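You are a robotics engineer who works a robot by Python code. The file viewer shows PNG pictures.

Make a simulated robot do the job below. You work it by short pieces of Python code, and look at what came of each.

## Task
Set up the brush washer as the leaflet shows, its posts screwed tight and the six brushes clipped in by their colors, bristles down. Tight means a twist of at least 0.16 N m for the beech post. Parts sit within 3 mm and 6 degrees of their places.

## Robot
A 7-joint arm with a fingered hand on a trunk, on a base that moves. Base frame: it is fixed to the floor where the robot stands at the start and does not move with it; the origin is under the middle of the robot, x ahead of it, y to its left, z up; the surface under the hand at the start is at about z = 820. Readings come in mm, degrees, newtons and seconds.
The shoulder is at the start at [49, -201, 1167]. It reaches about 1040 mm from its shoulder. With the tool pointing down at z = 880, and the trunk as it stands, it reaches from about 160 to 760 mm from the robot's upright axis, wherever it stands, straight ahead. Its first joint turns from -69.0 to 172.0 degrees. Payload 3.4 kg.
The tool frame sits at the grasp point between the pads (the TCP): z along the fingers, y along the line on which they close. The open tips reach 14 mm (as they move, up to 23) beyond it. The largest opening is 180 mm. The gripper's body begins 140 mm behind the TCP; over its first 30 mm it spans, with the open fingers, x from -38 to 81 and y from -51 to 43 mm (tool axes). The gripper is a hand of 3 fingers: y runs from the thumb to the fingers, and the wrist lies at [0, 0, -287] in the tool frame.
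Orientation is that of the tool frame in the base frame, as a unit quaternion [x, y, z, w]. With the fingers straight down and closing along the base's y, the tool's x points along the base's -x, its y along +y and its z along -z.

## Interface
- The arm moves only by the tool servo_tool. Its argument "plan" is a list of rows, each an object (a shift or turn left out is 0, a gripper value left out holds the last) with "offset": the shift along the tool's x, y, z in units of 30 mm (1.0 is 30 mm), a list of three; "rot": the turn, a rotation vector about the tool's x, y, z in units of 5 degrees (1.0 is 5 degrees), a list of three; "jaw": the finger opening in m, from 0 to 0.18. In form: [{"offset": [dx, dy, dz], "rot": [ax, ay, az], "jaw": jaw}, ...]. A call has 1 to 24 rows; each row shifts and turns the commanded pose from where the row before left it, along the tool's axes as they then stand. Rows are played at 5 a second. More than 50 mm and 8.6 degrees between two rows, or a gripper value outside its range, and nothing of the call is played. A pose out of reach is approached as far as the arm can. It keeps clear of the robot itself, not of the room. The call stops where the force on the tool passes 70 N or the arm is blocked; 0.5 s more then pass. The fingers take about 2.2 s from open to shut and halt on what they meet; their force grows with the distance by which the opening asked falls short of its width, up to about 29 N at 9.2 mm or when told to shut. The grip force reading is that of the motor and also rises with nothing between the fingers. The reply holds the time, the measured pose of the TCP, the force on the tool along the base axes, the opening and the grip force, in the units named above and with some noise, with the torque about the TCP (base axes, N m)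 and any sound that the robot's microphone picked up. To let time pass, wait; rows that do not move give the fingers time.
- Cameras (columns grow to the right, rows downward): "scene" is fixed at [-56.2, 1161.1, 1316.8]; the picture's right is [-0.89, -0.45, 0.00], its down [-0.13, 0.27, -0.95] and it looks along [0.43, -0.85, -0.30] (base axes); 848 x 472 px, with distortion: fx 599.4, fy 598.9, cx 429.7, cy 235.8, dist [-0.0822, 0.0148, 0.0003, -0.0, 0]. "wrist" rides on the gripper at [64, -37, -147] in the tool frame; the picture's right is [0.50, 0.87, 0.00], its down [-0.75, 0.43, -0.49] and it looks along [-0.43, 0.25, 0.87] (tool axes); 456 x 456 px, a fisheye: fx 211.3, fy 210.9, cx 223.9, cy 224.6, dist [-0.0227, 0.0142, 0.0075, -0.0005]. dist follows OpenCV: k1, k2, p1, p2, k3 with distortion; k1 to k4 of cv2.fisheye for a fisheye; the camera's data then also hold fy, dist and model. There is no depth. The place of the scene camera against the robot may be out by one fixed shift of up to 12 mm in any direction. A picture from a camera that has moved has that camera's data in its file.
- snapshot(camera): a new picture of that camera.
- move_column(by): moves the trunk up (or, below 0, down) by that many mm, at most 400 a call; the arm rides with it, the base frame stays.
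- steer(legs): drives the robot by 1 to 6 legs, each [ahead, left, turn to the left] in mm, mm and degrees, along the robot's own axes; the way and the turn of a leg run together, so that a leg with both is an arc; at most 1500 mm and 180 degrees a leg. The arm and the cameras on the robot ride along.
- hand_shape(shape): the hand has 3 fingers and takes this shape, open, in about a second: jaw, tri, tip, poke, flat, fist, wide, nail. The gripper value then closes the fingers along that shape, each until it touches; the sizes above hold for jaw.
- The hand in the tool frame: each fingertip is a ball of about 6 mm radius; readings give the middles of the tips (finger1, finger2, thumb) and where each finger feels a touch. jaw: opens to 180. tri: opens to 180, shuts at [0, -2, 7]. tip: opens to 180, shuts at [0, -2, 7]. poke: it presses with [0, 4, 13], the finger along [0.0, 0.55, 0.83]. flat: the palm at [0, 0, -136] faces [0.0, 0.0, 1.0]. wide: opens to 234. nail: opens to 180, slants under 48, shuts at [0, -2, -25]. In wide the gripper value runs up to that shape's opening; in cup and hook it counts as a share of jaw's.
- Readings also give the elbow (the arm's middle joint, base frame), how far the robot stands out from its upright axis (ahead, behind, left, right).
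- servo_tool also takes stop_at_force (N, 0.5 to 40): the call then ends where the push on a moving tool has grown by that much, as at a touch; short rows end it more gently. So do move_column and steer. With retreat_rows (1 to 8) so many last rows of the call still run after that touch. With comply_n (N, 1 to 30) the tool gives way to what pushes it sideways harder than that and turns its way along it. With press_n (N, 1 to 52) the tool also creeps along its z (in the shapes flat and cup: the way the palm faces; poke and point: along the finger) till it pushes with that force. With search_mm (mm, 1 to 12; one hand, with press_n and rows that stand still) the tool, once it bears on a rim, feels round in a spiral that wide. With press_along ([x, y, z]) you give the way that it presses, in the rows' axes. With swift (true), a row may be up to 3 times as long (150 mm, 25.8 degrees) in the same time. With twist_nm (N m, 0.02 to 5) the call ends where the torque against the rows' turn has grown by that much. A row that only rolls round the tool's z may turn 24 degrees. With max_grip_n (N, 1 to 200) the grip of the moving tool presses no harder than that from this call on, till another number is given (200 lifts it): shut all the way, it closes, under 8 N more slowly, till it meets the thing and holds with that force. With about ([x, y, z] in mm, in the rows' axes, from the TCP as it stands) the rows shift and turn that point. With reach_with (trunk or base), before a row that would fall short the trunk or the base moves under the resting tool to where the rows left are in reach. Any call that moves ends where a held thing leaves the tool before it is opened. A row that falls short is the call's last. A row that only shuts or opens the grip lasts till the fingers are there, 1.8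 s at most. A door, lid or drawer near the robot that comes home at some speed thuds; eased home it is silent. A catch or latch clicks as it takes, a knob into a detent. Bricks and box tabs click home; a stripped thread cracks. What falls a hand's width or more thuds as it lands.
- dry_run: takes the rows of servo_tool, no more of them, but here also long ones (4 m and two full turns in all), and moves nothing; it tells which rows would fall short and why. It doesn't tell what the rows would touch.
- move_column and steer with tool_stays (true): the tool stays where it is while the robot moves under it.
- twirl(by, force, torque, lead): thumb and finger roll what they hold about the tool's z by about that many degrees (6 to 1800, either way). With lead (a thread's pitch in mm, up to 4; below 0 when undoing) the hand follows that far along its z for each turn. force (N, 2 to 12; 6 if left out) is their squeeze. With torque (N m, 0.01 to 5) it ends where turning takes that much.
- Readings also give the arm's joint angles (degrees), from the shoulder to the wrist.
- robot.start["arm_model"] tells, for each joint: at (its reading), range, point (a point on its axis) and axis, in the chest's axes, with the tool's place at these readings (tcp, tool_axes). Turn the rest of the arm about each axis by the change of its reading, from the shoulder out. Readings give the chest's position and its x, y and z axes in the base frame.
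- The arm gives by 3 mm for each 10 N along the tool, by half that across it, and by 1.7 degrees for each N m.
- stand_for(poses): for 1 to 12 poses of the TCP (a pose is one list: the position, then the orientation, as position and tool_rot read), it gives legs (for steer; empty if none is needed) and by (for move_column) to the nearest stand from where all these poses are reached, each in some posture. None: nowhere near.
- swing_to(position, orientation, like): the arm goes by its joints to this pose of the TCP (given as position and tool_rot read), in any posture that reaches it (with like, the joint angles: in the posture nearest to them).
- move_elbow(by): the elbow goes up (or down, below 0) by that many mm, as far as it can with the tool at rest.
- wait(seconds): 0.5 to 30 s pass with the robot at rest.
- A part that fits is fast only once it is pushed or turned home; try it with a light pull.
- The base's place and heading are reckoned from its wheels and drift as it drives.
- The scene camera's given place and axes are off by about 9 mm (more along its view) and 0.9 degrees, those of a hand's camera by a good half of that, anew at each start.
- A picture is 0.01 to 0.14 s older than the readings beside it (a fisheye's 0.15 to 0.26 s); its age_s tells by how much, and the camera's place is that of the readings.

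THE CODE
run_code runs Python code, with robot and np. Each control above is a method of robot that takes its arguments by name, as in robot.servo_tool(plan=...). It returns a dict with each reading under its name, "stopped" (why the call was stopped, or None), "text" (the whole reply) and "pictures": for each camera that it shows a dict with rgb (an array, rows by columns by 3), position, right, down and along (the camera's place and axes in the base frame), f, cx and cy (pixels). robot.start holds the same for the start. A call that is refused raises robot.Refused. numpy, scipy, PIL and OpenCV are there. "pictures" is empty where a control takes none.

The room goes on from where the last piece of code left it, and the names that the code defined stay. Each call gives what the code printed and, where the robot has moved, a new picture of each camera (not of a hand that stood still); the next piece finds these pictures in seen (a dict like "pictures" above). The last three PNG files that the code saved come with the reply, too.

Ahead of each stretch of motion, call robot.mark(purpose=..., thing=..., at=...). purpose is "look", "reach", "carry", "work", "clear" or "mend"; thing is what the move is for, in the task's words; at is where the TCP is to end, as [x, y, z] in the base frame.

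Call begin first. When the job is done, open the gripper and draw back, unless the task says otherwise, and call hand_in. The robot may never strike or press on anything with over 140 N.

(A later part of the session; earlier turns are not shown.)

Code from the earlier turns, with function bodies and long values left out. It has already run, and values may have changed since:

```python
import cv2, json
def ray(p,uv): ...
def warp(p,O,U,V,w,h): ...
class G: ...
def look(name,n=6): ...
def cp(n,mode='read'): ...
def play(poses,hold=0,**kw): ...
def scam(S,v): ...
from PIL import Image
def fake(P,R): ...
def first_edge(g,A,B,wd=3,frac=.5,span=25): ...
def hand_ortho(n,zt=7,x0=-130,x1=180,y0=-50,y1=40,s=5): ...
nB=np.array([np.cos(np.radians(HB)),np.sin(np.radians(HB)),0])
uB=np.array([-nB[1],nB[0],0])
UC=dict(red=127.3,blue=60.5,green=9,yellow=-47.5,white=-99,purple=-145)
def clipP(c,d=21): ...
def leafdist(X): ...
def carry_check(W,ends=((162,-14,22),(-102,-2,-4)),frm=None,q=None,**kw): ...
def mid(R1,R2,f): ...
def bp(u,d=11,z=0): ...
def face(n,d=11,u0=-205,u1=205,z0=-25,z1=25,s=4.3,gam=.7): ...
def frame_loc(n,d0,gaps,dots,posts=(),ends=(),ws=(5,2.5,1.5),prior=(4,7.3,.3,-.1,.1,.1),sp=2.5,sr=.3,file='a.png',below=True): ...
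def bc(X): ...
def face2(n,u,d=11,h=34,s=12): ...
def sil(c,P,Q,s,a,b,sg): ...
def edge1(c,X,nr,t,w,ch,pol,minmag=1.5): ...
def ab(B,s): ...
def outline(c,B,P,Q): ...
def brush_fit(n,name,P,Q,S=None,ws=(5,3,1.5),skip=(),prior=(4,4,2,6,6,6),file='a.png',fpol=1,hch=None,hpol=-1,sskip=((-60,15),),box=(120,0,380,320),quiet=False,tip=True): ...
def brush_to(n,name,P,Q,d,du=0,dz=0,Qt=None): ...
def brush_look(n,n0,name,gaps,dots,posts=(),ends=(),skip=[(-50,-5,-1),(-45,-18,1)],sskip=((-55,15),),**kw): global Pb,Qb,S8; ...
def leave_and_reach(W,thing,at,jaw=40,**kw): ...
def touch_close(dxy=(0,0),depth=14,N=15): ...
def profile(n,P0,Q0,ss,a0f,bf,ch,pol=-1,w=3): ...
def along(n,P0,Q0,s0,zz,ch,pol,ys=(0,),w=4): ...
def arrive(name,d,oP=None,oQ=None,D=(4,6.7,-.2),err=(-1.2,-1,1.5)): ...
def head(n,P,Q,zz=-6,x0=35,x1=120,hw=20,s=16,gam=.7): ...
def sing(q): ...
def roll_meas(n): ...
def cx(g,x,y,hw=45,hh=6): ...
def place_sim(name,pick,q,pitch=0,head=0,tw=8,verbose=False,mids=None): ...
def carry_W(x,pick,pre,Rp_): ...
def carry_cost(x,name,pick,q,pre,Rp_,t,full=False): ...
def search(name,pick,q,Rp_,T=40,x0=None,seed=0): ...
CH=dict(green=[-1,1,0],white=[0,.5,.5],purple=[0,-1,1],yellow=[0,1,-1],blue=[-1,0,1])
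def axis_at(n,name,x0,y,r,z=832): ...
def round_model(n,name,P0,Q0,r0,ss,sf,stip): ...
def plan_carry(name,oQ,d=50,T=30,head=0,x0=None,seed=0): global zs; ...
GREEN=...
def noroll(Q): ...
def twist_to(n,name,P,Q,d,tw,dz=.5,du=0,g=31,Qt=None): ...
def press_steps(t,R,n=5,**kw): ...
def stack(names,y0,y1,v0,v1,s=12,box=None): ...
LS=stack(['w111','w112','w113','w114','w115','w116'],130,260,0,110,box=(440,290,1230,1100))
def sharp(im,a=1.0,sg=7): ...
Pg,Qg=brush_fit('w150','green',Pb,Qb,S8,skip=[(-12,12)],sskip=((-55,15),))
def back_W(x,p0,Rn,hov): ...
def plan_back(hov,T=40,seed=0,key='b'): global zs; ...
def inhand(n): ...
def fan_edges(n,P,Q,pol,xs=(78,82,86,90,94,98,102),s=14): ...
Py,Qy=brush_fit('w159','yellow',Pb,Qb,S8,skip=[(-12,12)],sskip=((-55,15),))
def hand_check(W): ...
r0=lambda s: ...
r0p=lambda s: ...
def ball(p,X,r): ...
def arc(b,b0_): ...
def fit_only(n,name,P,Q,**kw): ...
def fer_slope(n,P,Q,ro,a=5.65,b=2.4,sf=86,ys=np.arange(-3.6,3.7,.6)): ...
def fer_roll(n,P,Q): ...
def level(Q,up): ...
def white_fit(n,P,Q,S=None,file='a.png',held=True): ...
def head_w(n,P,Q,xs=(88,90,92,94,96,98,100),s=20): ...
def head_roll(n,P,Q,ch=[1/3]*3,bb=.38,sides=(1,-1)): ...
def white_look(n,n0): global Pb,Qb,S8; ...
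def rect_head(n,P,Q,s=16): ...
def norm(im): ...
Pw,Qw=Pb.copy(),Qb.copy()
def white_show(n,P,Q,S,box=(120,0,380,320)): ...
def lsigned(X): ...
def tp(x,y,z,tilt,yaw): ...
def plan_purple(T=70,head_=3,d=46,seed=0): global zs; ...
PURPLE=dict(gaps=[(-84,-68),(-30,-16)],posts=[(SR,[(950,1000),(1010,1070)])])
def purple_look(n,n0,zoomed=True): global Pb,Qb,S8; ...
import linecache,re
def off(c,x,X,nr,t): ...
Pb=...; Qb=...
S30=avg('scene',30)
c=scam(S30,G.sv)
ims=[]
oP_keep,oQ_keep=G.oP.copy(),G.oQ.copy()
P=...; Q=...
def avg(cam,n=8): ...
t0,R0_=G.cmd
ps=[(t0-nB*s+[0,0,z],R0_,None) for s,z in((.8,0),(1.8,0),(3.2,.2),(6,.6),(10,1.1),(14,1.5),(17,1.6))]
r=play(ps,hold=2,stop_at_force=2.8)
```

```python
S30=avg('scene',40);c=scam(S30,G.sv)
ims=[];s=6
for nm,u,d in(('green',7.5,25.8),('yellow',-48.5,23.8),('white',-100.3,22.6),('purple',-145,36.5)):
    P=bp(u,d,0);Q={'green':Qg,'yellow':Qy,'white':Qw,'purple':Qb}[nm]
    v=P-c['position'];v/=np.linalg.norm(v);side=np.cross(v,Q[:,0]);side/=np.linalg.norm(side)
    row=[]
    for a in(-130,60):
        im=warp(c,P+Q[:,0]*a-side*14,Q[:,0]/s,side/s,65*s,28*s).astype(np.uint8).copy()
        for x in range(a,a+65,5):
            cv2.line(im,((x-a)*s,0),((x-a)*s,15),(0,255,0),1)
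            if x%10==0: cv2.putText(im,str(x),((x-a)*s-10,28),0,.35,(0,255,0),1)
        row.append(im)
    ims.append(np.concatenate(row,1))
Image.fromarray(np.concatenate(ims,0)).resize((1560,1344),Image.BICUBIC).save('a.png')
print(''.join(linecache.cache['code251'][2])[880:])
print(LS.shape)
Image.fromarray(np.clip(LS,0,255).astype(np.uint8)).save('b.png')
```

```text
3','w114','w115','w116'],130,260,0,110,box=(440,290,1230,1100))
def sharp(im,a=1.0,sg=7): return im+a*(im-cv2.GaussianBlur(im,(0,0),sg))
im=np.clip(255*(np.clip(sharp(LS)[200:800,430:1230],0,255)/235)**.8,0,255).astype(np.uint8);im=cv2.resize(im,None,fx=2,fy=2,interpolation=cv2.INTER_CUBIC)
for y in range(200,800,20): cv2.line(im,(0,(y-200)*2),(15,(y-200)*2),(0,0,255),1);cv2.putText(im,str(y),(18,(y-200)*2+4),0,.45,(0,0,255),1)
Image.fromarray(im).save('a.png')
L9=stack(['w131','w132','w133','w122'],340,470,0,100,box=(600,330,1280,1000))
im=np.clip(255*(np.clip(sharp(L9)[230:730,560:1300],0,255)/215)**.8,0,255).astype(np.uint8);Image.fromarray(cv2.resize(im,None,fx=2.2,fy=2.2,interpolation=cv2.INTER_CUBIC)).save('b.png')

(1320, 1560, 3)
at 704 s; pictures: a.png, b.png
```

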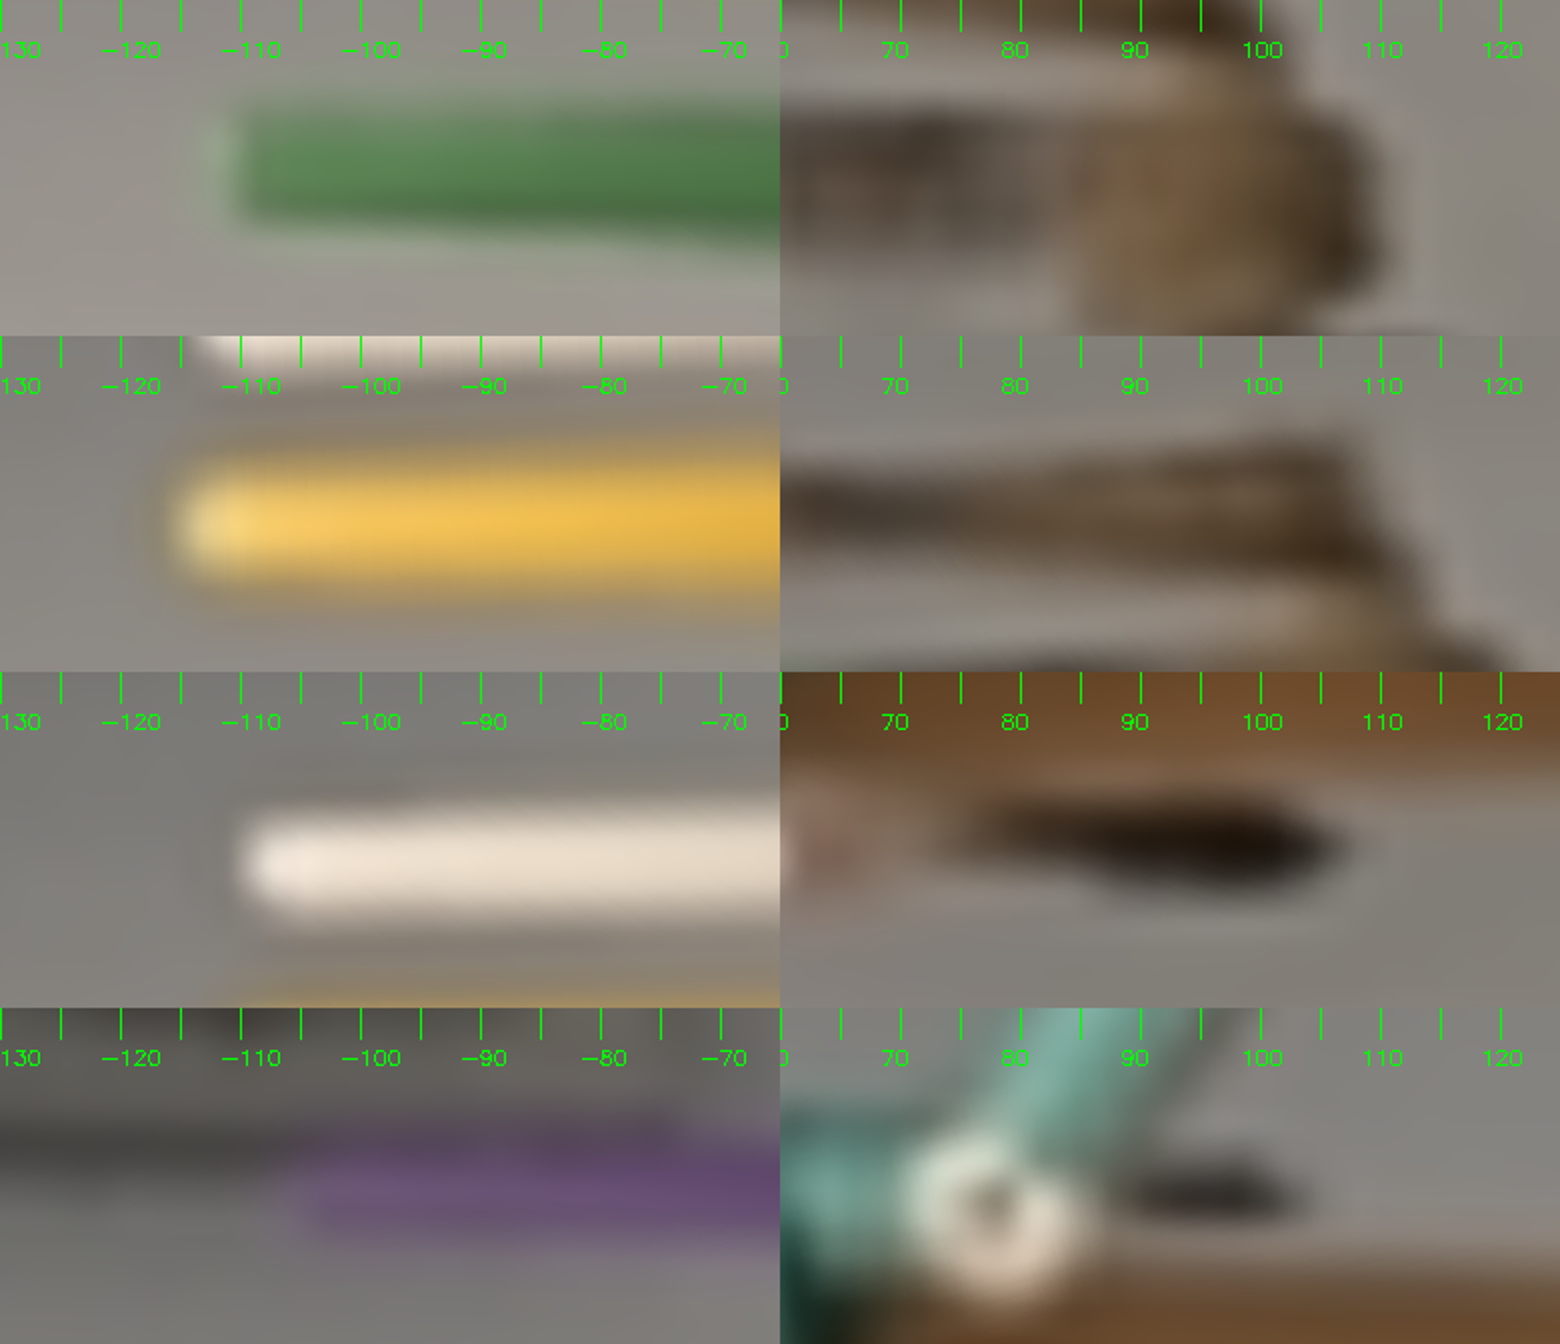

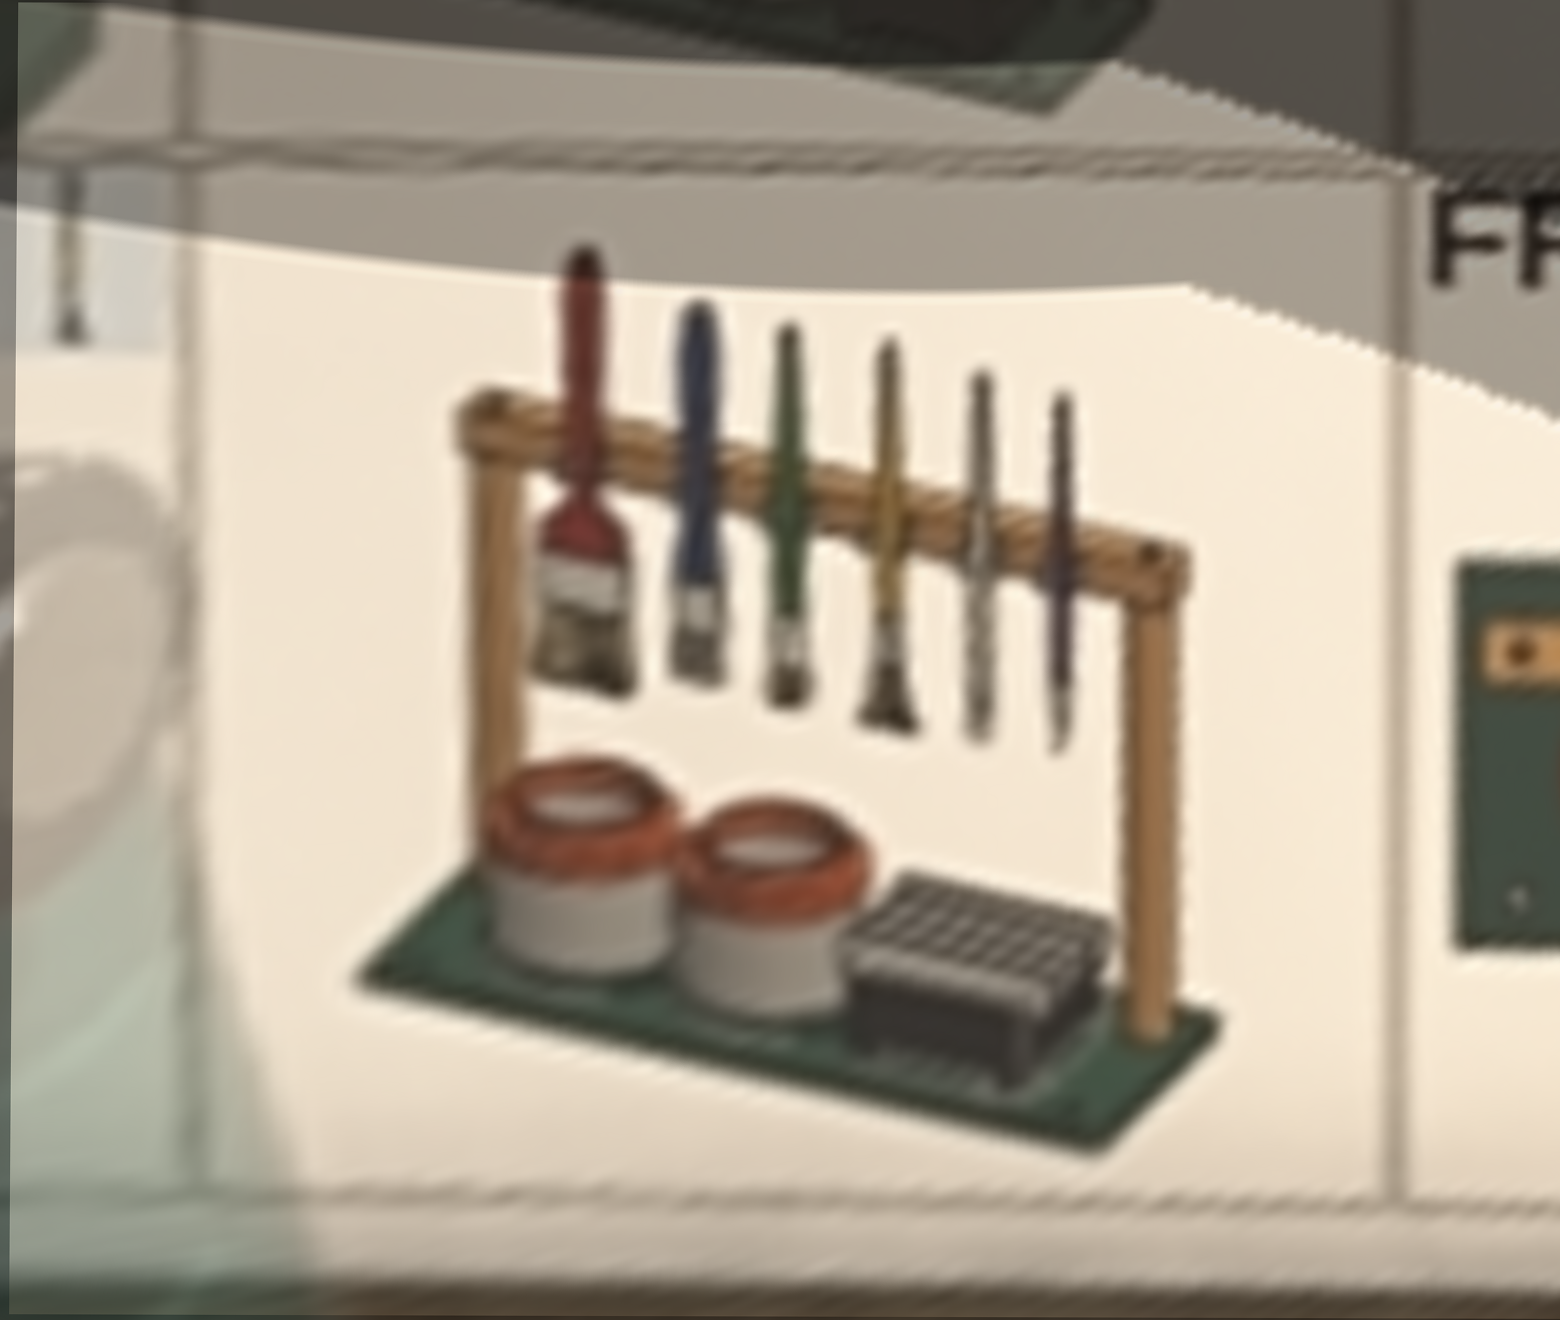

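```python
t0=G.cmd[0].copy();R=G.cmd[1];off_=-uB*.1+np.array([0,0,.3])
robot.mark(purpose='work',thing='purple brush',at=[float(x) for x in t0+nB*16.5+off_])
ps=[(t0+nB*s+off_*min(1,s/5),R,None) for s in (3,6.5,9.5,12,13.7,15,15.9,16.5)]
r=play(ps,hold=3,stop_at_force=4)
print(r.get('heard'))
look('w195',12);S8=avg('scene',12);purple_look('w195','w194')
```

```text
t 706.1 p [ 778.8 -364.8 1057.7] z [ 0.987  0.128 -0.102] y [-0.126  0.992  0.023] F [-2.3, -0.3, -0.7] T [0.04, -0.05, -0.03] open 10.4 gf 26.4 stop stopped in row 10: the force on the tool changed by as much as was asked; the commanded pose now lies on the row's line, as far along as the tool got
   q [86.3, 68.5, -121.0, 62.0, -111.1, -30.4, 122.7] tips [[5.0, 4.3, -26.5], [-4.4, 4.1, -28.5], [-0.1, -11.4, -28.3]] {'mean force': [-4.23, 1.04, -0.42], 'touch': [[5.1, 0.7, -25.6], [-3.6, 1.3, -28.0], [0.7, -8.6, -27.5]], 'heard': 'snap'}
   err [-1.1 -0.5  1.1] [ 0.14 -0.4   0.07]
snap
w195 [ 779.2 -363.3 1056.6]
w195 D [ 4.37  6.38  0.49 -0.16  0.05  0.11 -0.02  0.24] 5 21 0 med 0.08 dots []
white ferrule end [86.8 87.7 88.3] white end [105.8 105.9 105.7] yellow ferrule top [45.5 45.5 45.4]
w195 purple in hand [-36.   -3.3 -33.3] [-0.7 -4.5 -1.2] | du,d,dz [-0.3 24.5 -1.9] roll,pitch,tilt [-4.   1.5 -0. ] bias [-0.05 -0.    1.12  3.06  0.  ] n 61 med 0.08
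at 706 s; pictures: scene, wrist, a.png, b.png
```

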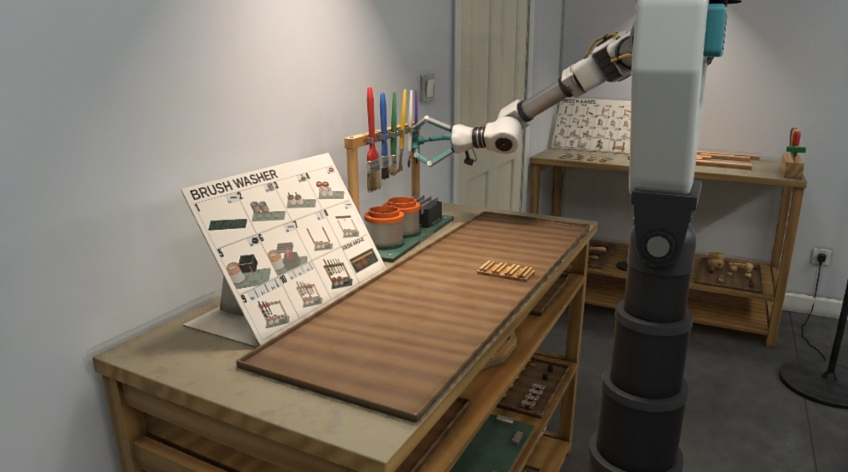

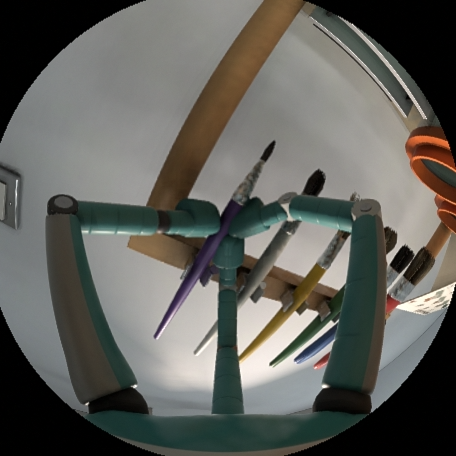

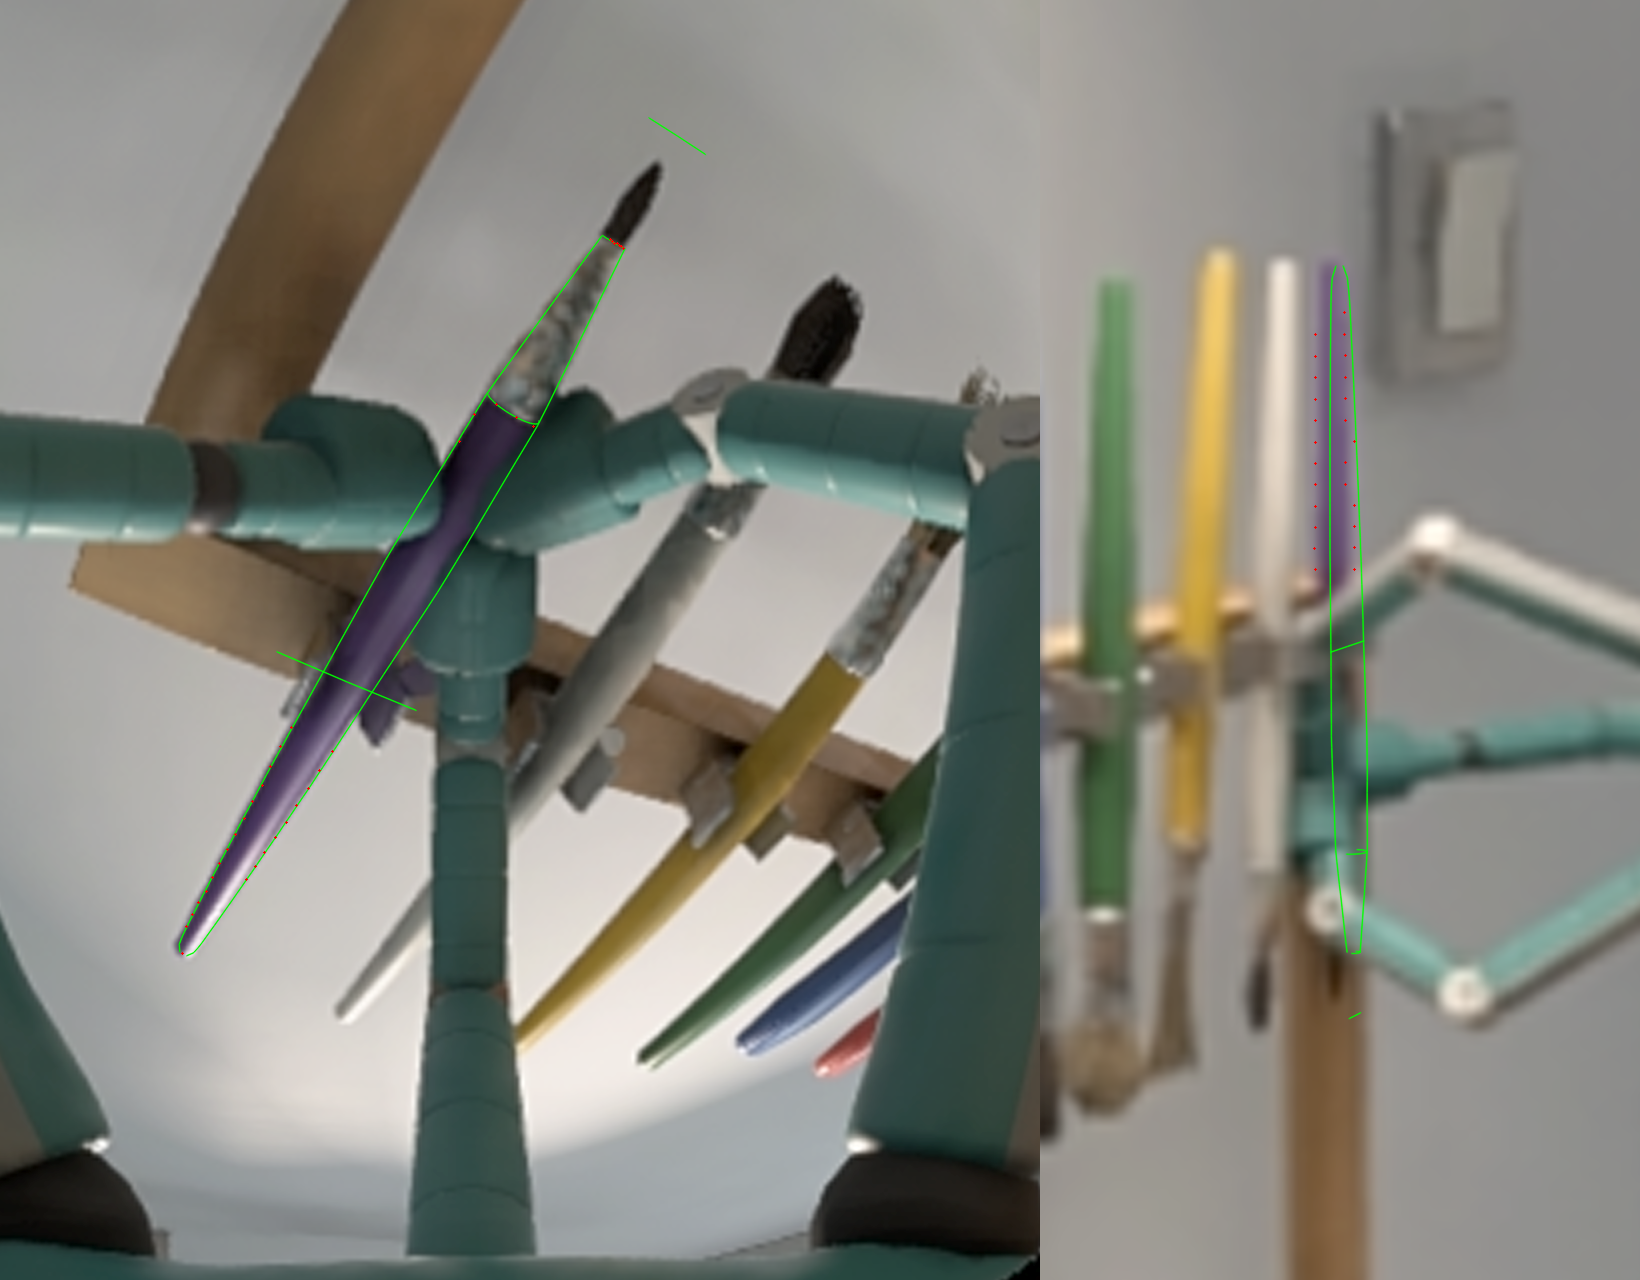

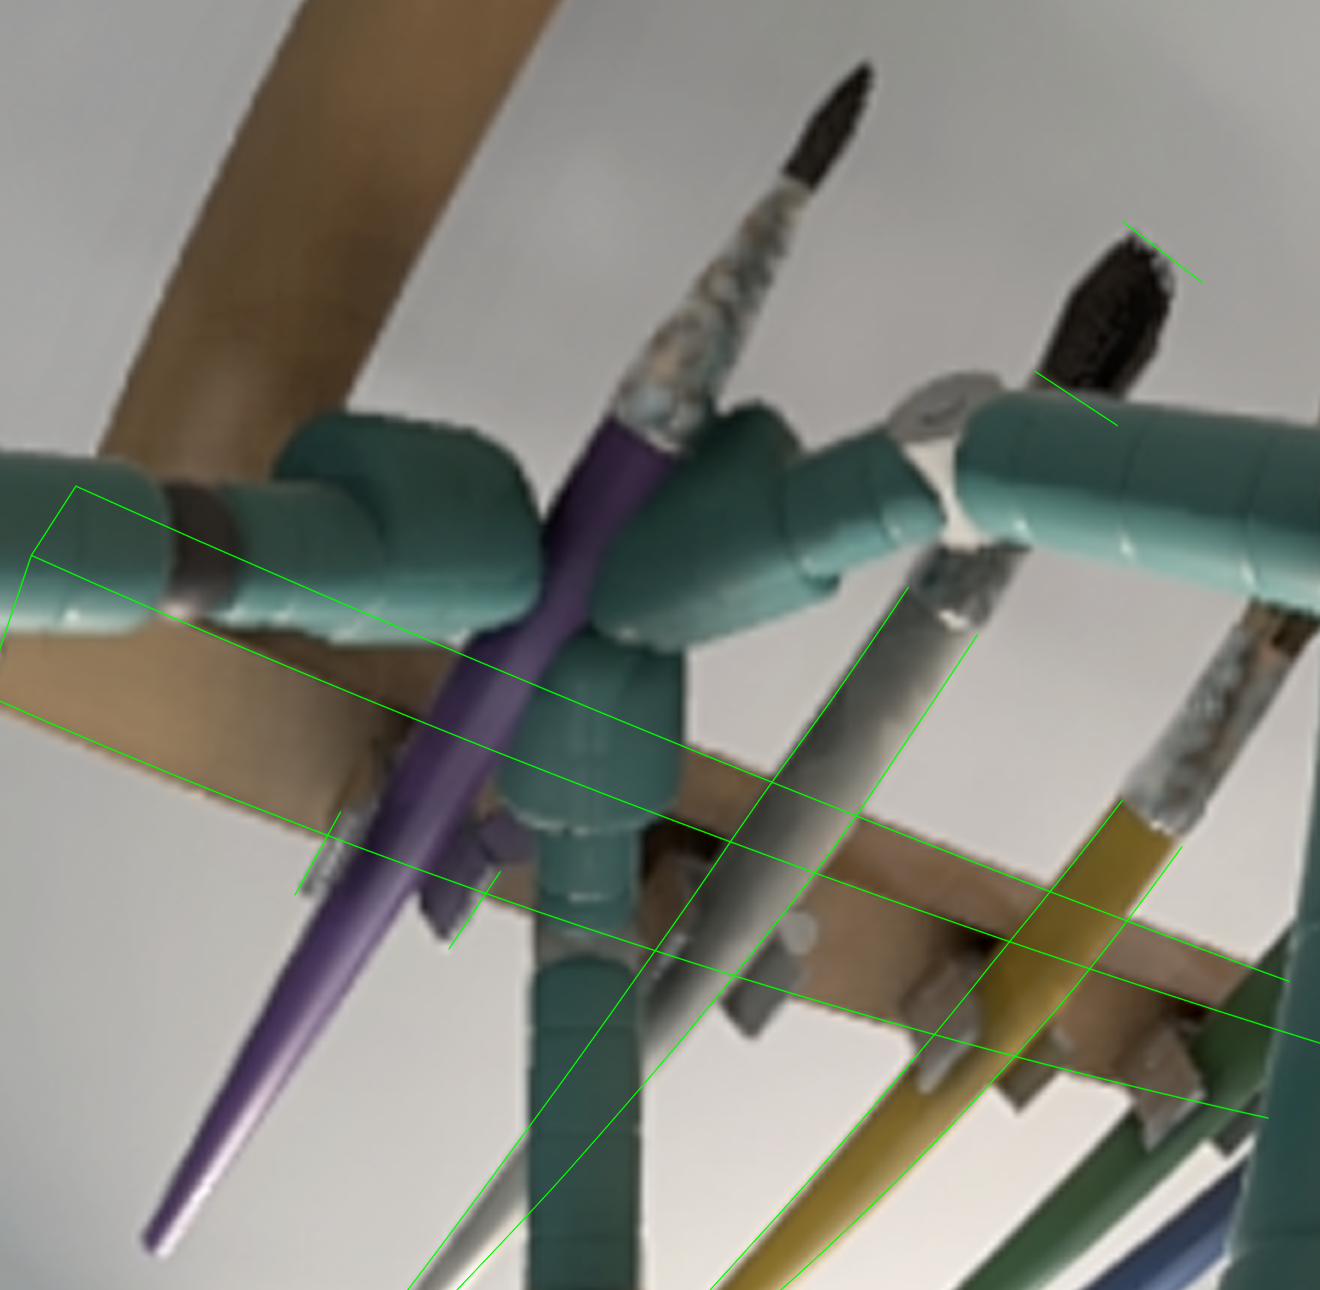

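```python
R=G.cmd[1];zt=nB.copy();t=G.cmd[0].copy();Pp,Qp=Pb.copy(),Qb.copy()
robot.mark(purpose='clear',thing='purple brush',at=[float(x) for x in t-zt*30+[0,0,-3.5]])
r=play([(t-zt*.3,R,.016),(t-zt*1.2+[0,0,-.5],R,.021),(t-zt*4+[0,0,-2],R,.024),(t-zt*11+[0,0,-3.5],R,.024),(t-zt*21+[0,0,-3.5],R,.024),(t-zt*30+[0,0,-3.5],R,.024)],hold=1,stop_at_force=8)
print(r.get('heard'))
look('w196',20);S8=avg('scene',20);n='w196'
frame_loc(n,G.D['w195'],PURPLE['gaps'],[],posts=PURPLE['posts'],ends=(),file=None,sp=1.2)
Pp,Qp=brush_fit(n,'purple',bp(UC['purple'],22.2,-1.9),Qp,S8,skip=[(-8,30)],sskip=((-15,80),),box=(110,100,370,420),prior=(4,2,1,6,6,6))
```

```text
t 708.8 p [ 750.4 -366.9 1054.2] z [ 0.986  0.129 -0.103] y [-0.127  0.992  0.022] F [0.3, 0.3, -0.4] T [0.01, -0.01, -0.03] open 24.4 gf 0.1 stop None
   q [86.0, 72.8, -120.5, 67.1, -110.5, -30.5, 119.5] tips [[16.3, 8.6, -24.9], [-15.8, 9.6, -25.6], [-0.2, -17.3, -25.4]] {'heard': 'pop, thud'}
   err [ 0.4 -0.5  1.1] [ 0.05 -0.33  0.15]
pop, thud
w196 [ 749.9 -366.2 1055.2]
w196 D [ 5.49  5.89 -1.19 -0.19  0.13  0.02  0.09  0.34] 4 21 0 med 0.16 dots []
numpy/_core/fromnumeric.py:3860: RuntimeWarning: Mean of empty slice.
  return _methods._mean(a, axis=axis, dtype=dtype,
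numpy/_core/_methods.py:144: RuntimeWarning: invalid value encountered in scalar divide
  ret = ret.dtype.type(ret / rcount)
w196 purple in hand [-43.3  -3.6  -3.8] [-0.7 -4.7 -1.1] | du,d,dz [ 0.  22.2 -1.9] roll,pitch,tilt [-4.   1.5 -0. ] bias [ 0.  0.  0. -0.  0.] n 0 med nan
at 709 s; pictures: scene, wrist, a.png
```

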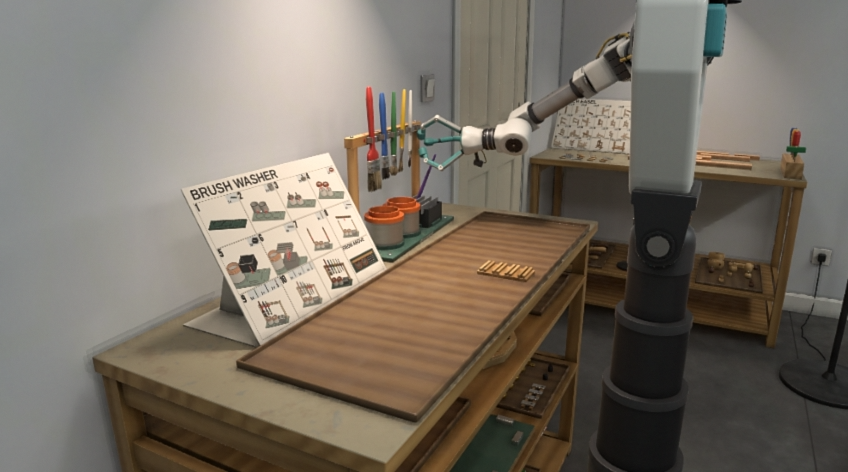

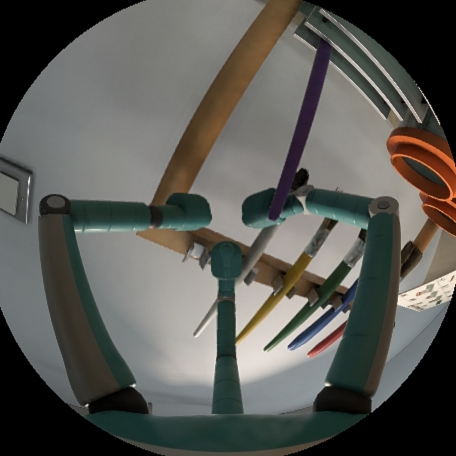

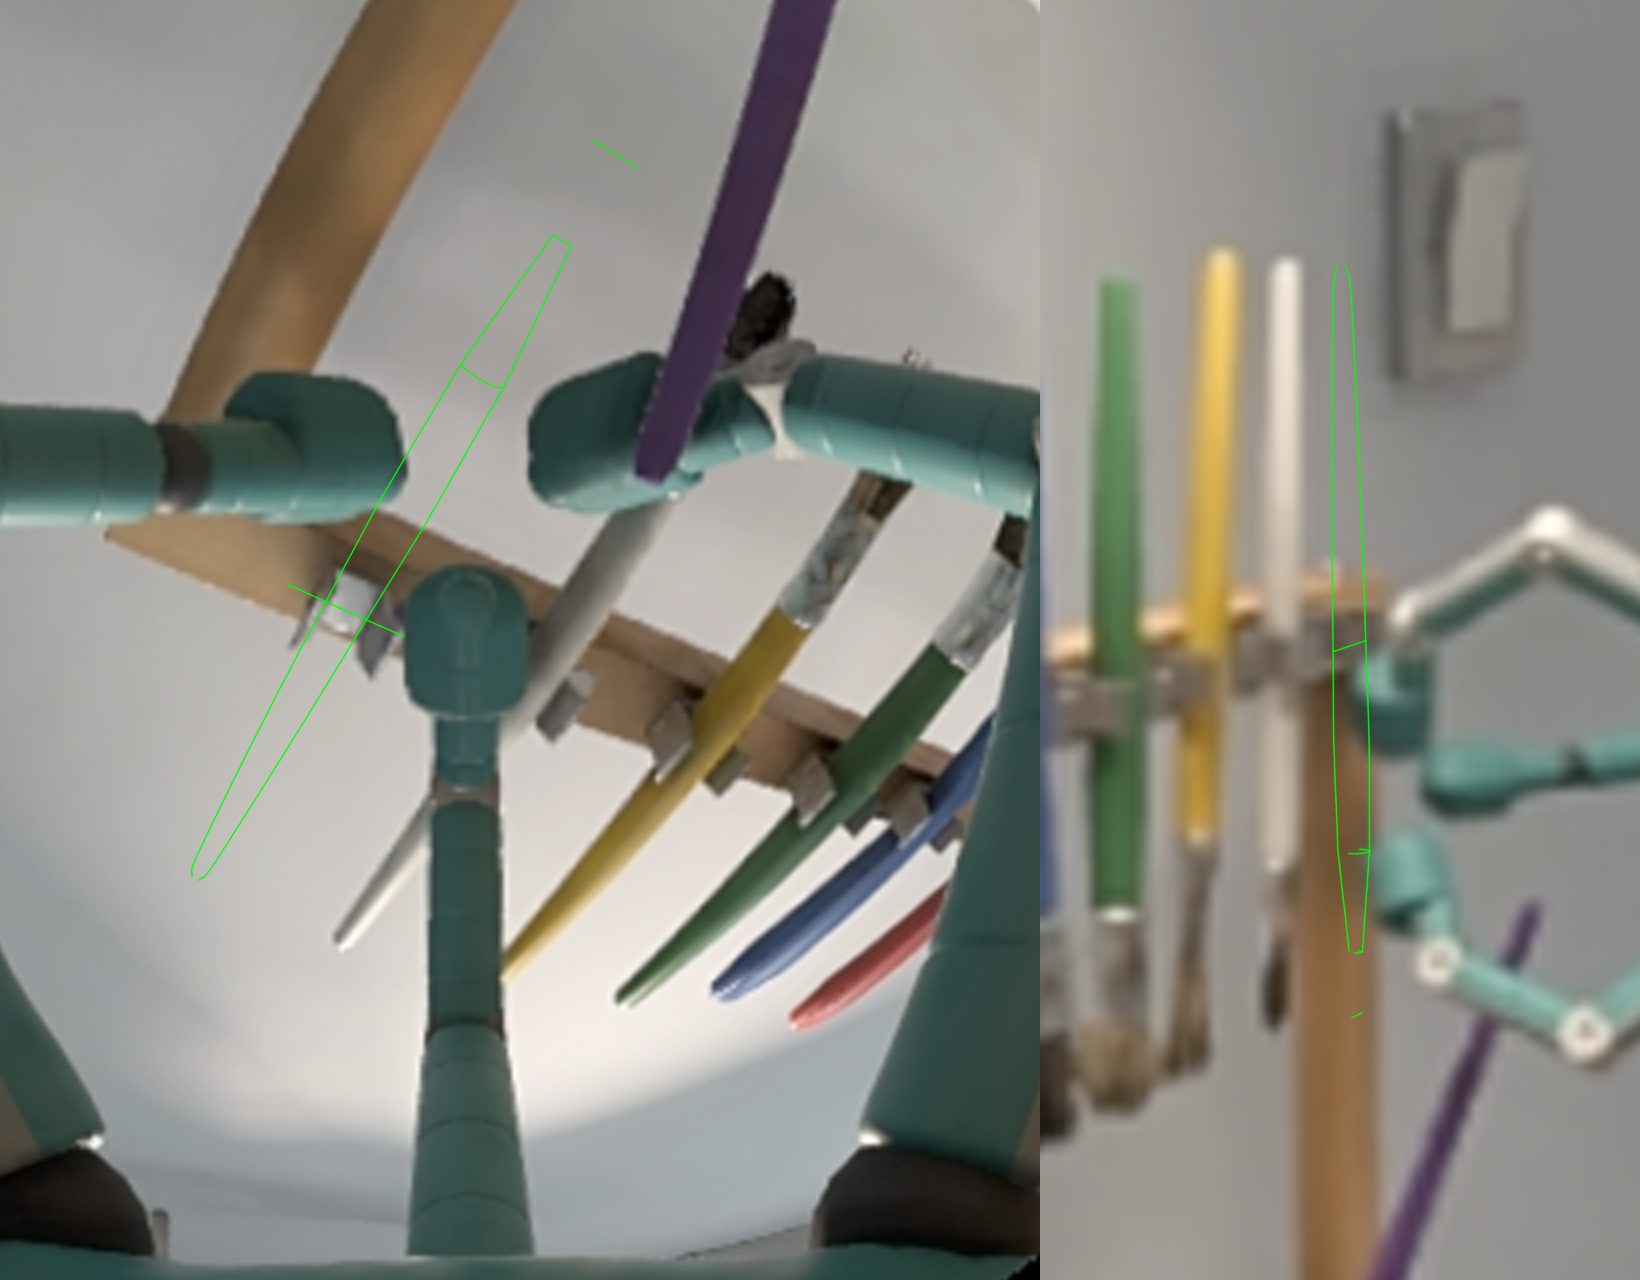

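```python
print(r['text'])
look('w197',24);S30=avg('scene',40);G.D['w197']=G.D['w196'].copy()
Image.fromarray(G.pics['w197']['rgb']).resize((1368,1368),Image.LANCZOS).save('a.png')
Image.fromarray(S30['rgb'][110:260,350:500]).resize((1350,1350),Image.BICUBIC).save('b.png')
print(np.abs(G.pics['w197']['rgb'].astype(float)-G.pics['w196']['rgb']).mean())
```

```text
time_s: 708.8
position: [750.4, -366.9, 1054.2]
tool_rot: [-0.04, 0.742, 0.051, 0.668]
force: [0.3, 0.3, -0.4]
wrist_torque: [0.01, -0.01, -0.03]
opening: 24.4
gripper_force: 0.1
shape: nail
fingertips: [[16.3, 8.6, -24.9], [-15.8, 9.6, -25.6], [-0.2, -17.3, -25.4]]
joint angles: [86.0, 72.8, -120.5, 67.1, -110.5, -30.5, 119.5]
elbow: [177.4, -371.9, 1305.0]
joints allow a turn about the tool's z of: [50.0, -300.0]
trunk travel left (down, up): [-437.0, 106.0]
robot x, y, heading: [22.5, 188.3, -0.2]
stands out: [719.0, 277.0, 270.0, 703.0]
chest position: [24.6, 178.8, 1330.6]
chest axes: [[1.0, -0.0025, -0.0087], [0.0025, 1.0, 0.0066], [0.0087, -0.0066, 0.9999]]
heard: pop, thud
w197 [ 749.9 -366.2 1055.2]
0.5465864496768237
at 709 s; pictures: a.png, b.png
```

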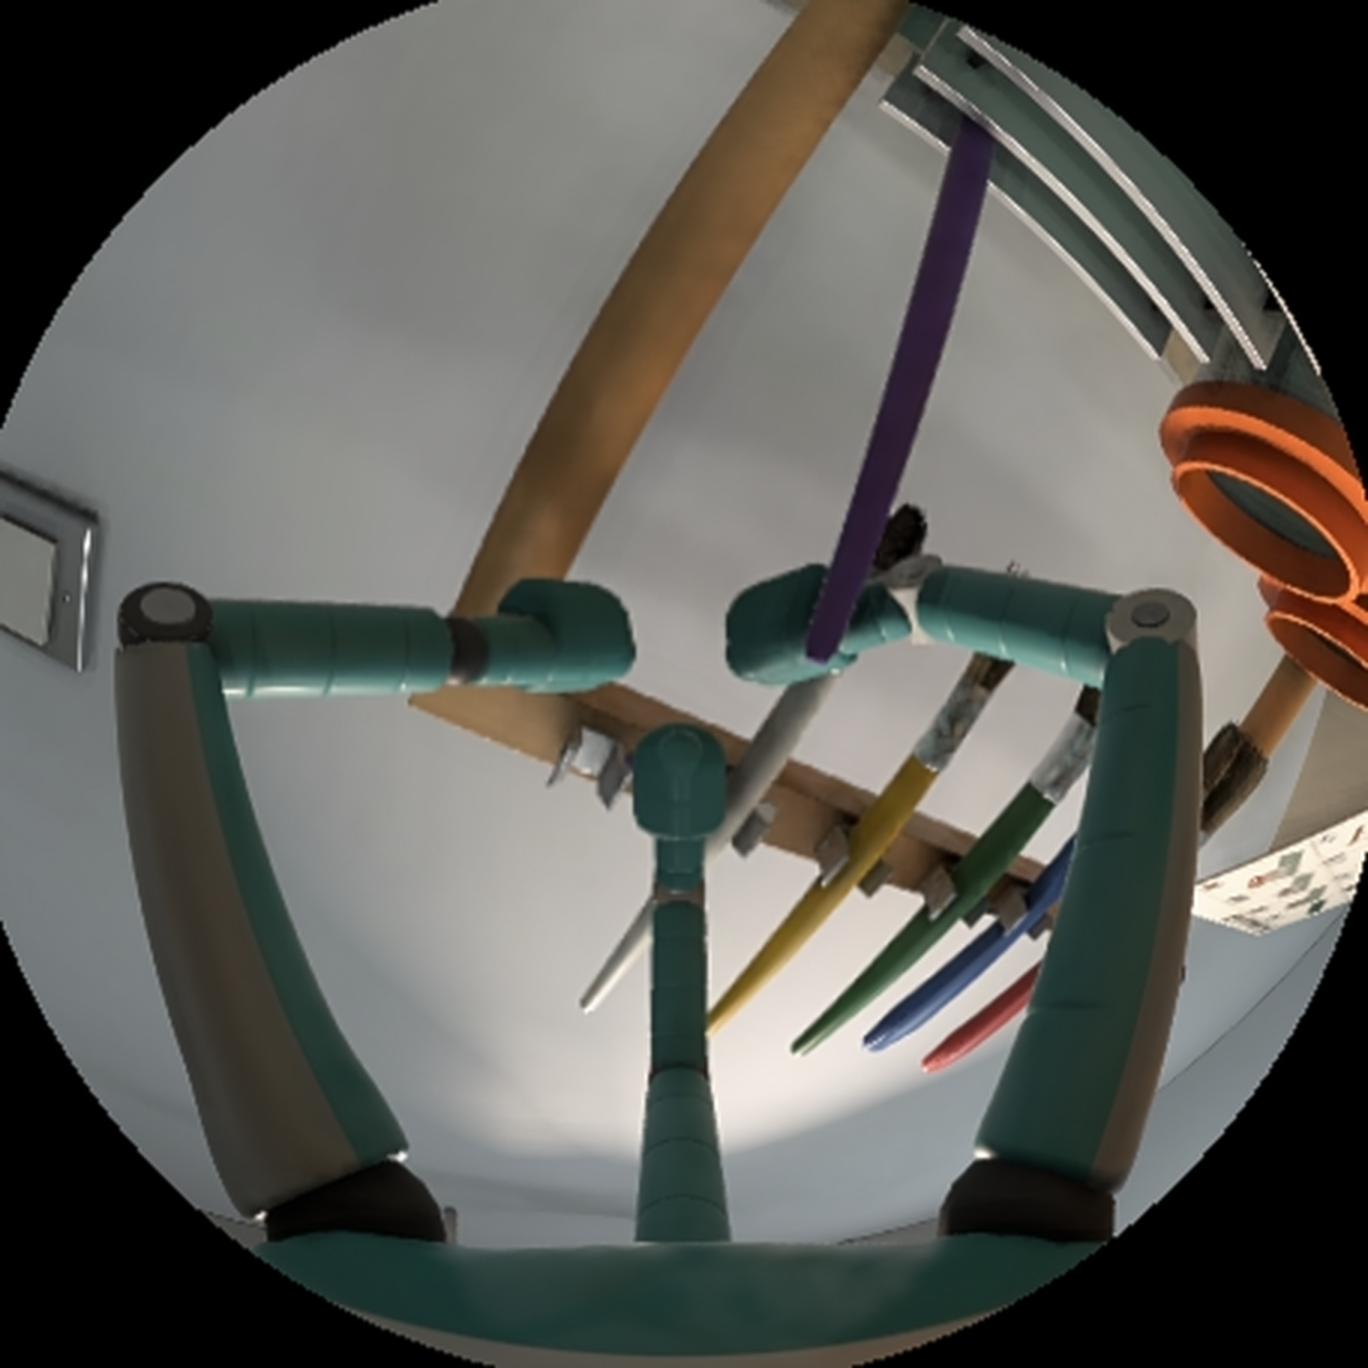

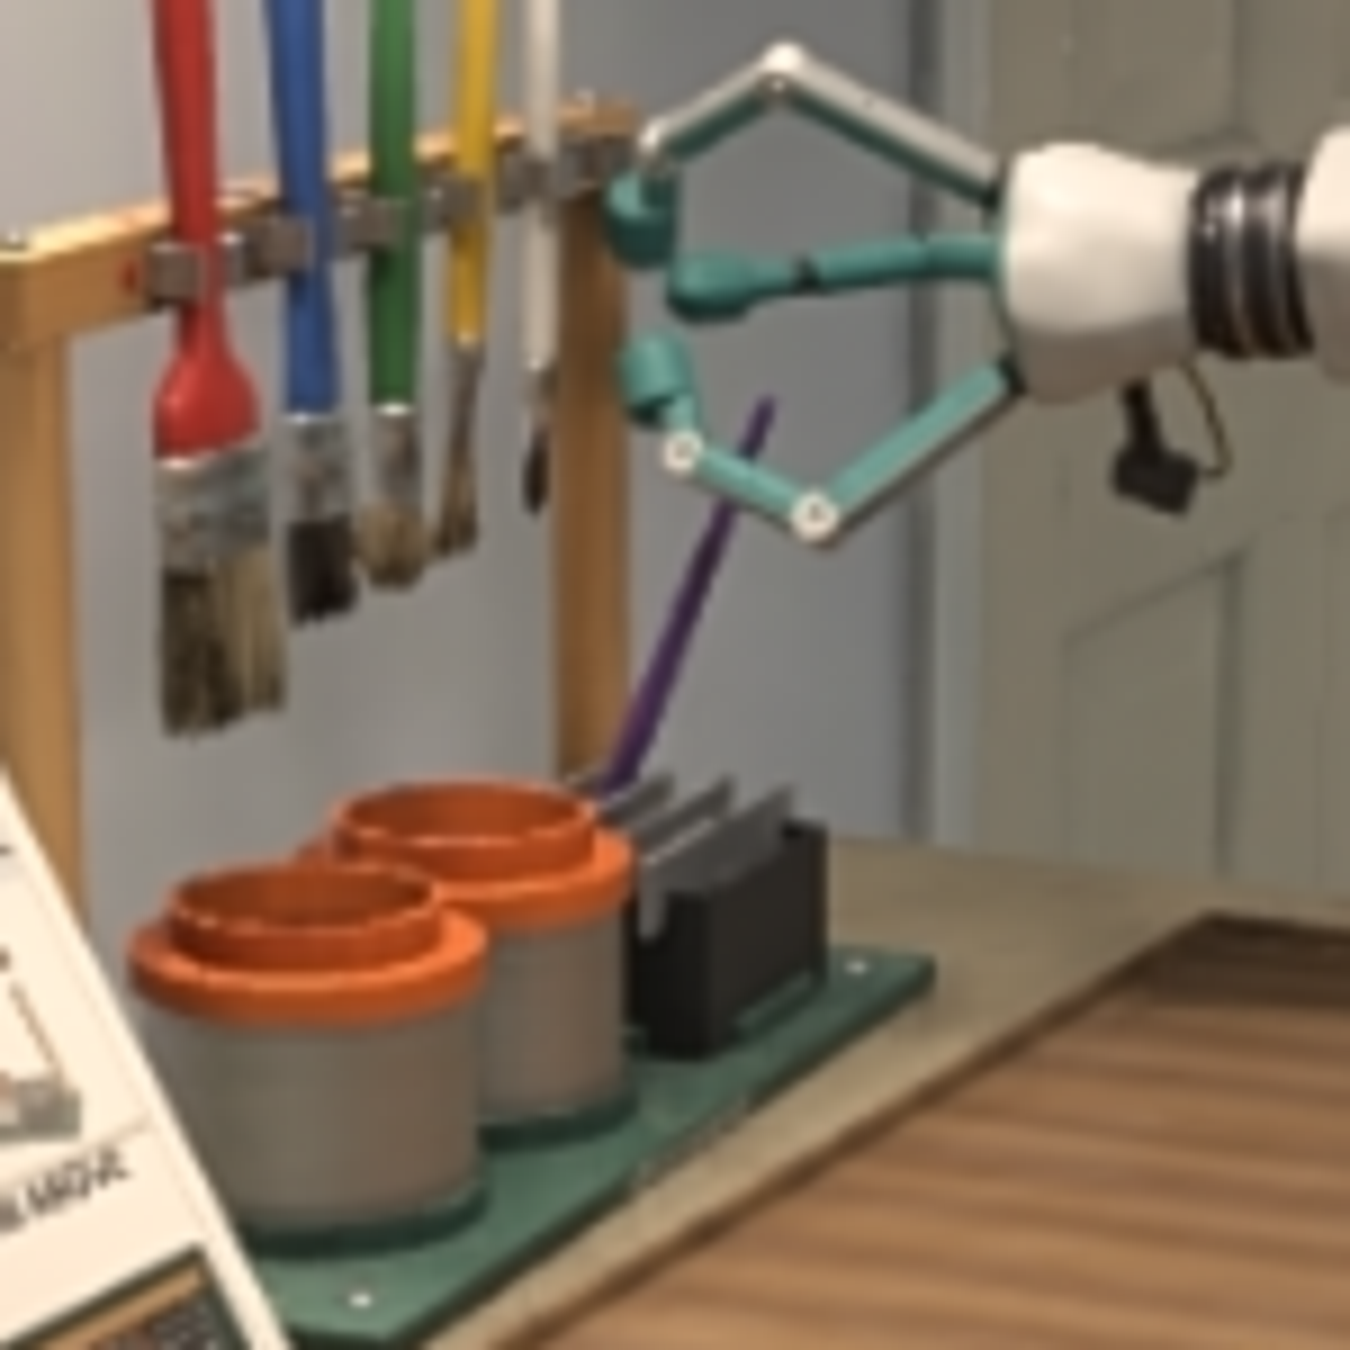

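```python
n='w197';frame_loc(n,G.D['w196'],PURPLE['gaps'],[],posts=PURPLE['posts'],ends=(),file=None,sp=1.2)
p=cp(n);c=scam(S30,G.sv)
def tri2(c1,x1,c2,x2):
    r1,r2=ray(c1,np.array(x1,float)),ray(c2,np.array(x2,float));A=np.array([r1,-r2]).T;s=np.linalg.lstsq(A,c2['position']-c1['position'],rcond=None)[0]
    a,b=c1['position']+r1*s[0],c2['position']+r2*s[1];return a,np.linalg.norm(a-b)
top,e=tri2(p,[817/3-.33,661/3-.33],c,[350+769/9-.44,110+397/9-.44]);print(top,bc(top),e)
# lower point: planes through each camera and the brush's line
def plane(c,a,b):
    m=np.cross(ray(c,np.array(a,float)),ray(c,np.array(b,float)));return m/np.linalg.norm(m)
m1=plane(p,[820/3-.33,650/3-.33],[972/3-.33,140/3-.33]);m2=plane(c,[350+769/9-.44,110+397/9-.44],[350+620/9-.44,110+775/9-.44])
ax=np.cross(m1,m2);ax/=np.linalg.norm(ax);ax*=-np.sign(ax[2]);print('axis (u,d,z)',ax@uB,-ax@nB,ax[2])
yv=uB-ax*(ax@uB);yv/=np.linalg.norm(yv);Q=np.array([ax,yv,np.cross(ax,yv)]).T;P=top+ax*107
Pf,Qf=brush_fit(n,'purple',P,Q,S30,skip=[(18,200)],sskip=((20,200),(-95,-66)),box=(150,0,410,320),prior=(4,4,4,6,4,4))
for s in(-107,-50,-36,0,25,59,103): print(s,(Pf+Qf[:,0]*s).round(1),bc(Pf+Qf[:,0]*s).round(1),(p['R'].T@(Pf+Qf[:,0]*s-p['P'])).round(1))
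print('axis',Qf[:,0]@uB,-Qf[:,0]@nB,Qf[2,0])
```

```text
w197 D [ 5.2   5.8  -0.94 -0.18  0.11  0.04 -0.02  0.33] 5 21 0 med 0.15 dots []
[ 695.03308086 -360.81910813 1027.56984856] [-136.30626598   83.90196931  -71.23015144] 1.4382485009015833
axis (u,d,z) -0.05048916880223178 -0.3837278992461864 -0.9220649343586211
w197 purple in hand [125.5  -1.3  -5.7] [  3.2 -28.8  -4. ] | du,d,dz [   4.3   42.7 -169.2] roll,pitch,tilt [  0.1 -22.7  -2.5] bias [ 0.1   0.    0.24 -0.1   0.  ] n 58 med 0.1
-107 [ 695.  -361.  1028.2] [-136.5   84.   -70.6] [ 32.    7.3 -56.9]
-50 [ 717.1 -361.8  975.6] [-138.9   62.  -123.2] [ 81.8   2.8 -29.6]
-36 [ 722.5 -362.   962.7] [-139.5   56.6 -136.1] [ 94.    1.6 -22.9]
0 [ 736.5 -362.5  929.6] [-141.    42.7 -169.2] [125.5  -1.3  -5.7]
25 [ 746.2 -362.9  906.5] [-142.    33.  -192.3] [147.4  -3.3   6.3]
59 [ 759.4 -363.4  875.2] [-143.5   19.9 -223.6] [177.1  -6.   22.6]
103 [ 776.5 -364.   834.6] [-145.3    2.9 -264.2] [215.5  -9.5  43.7]
axis -0.04191532090914586 -0.3860983770645409 -0.9215048285826889
at 709 s; pictures: a.png
```

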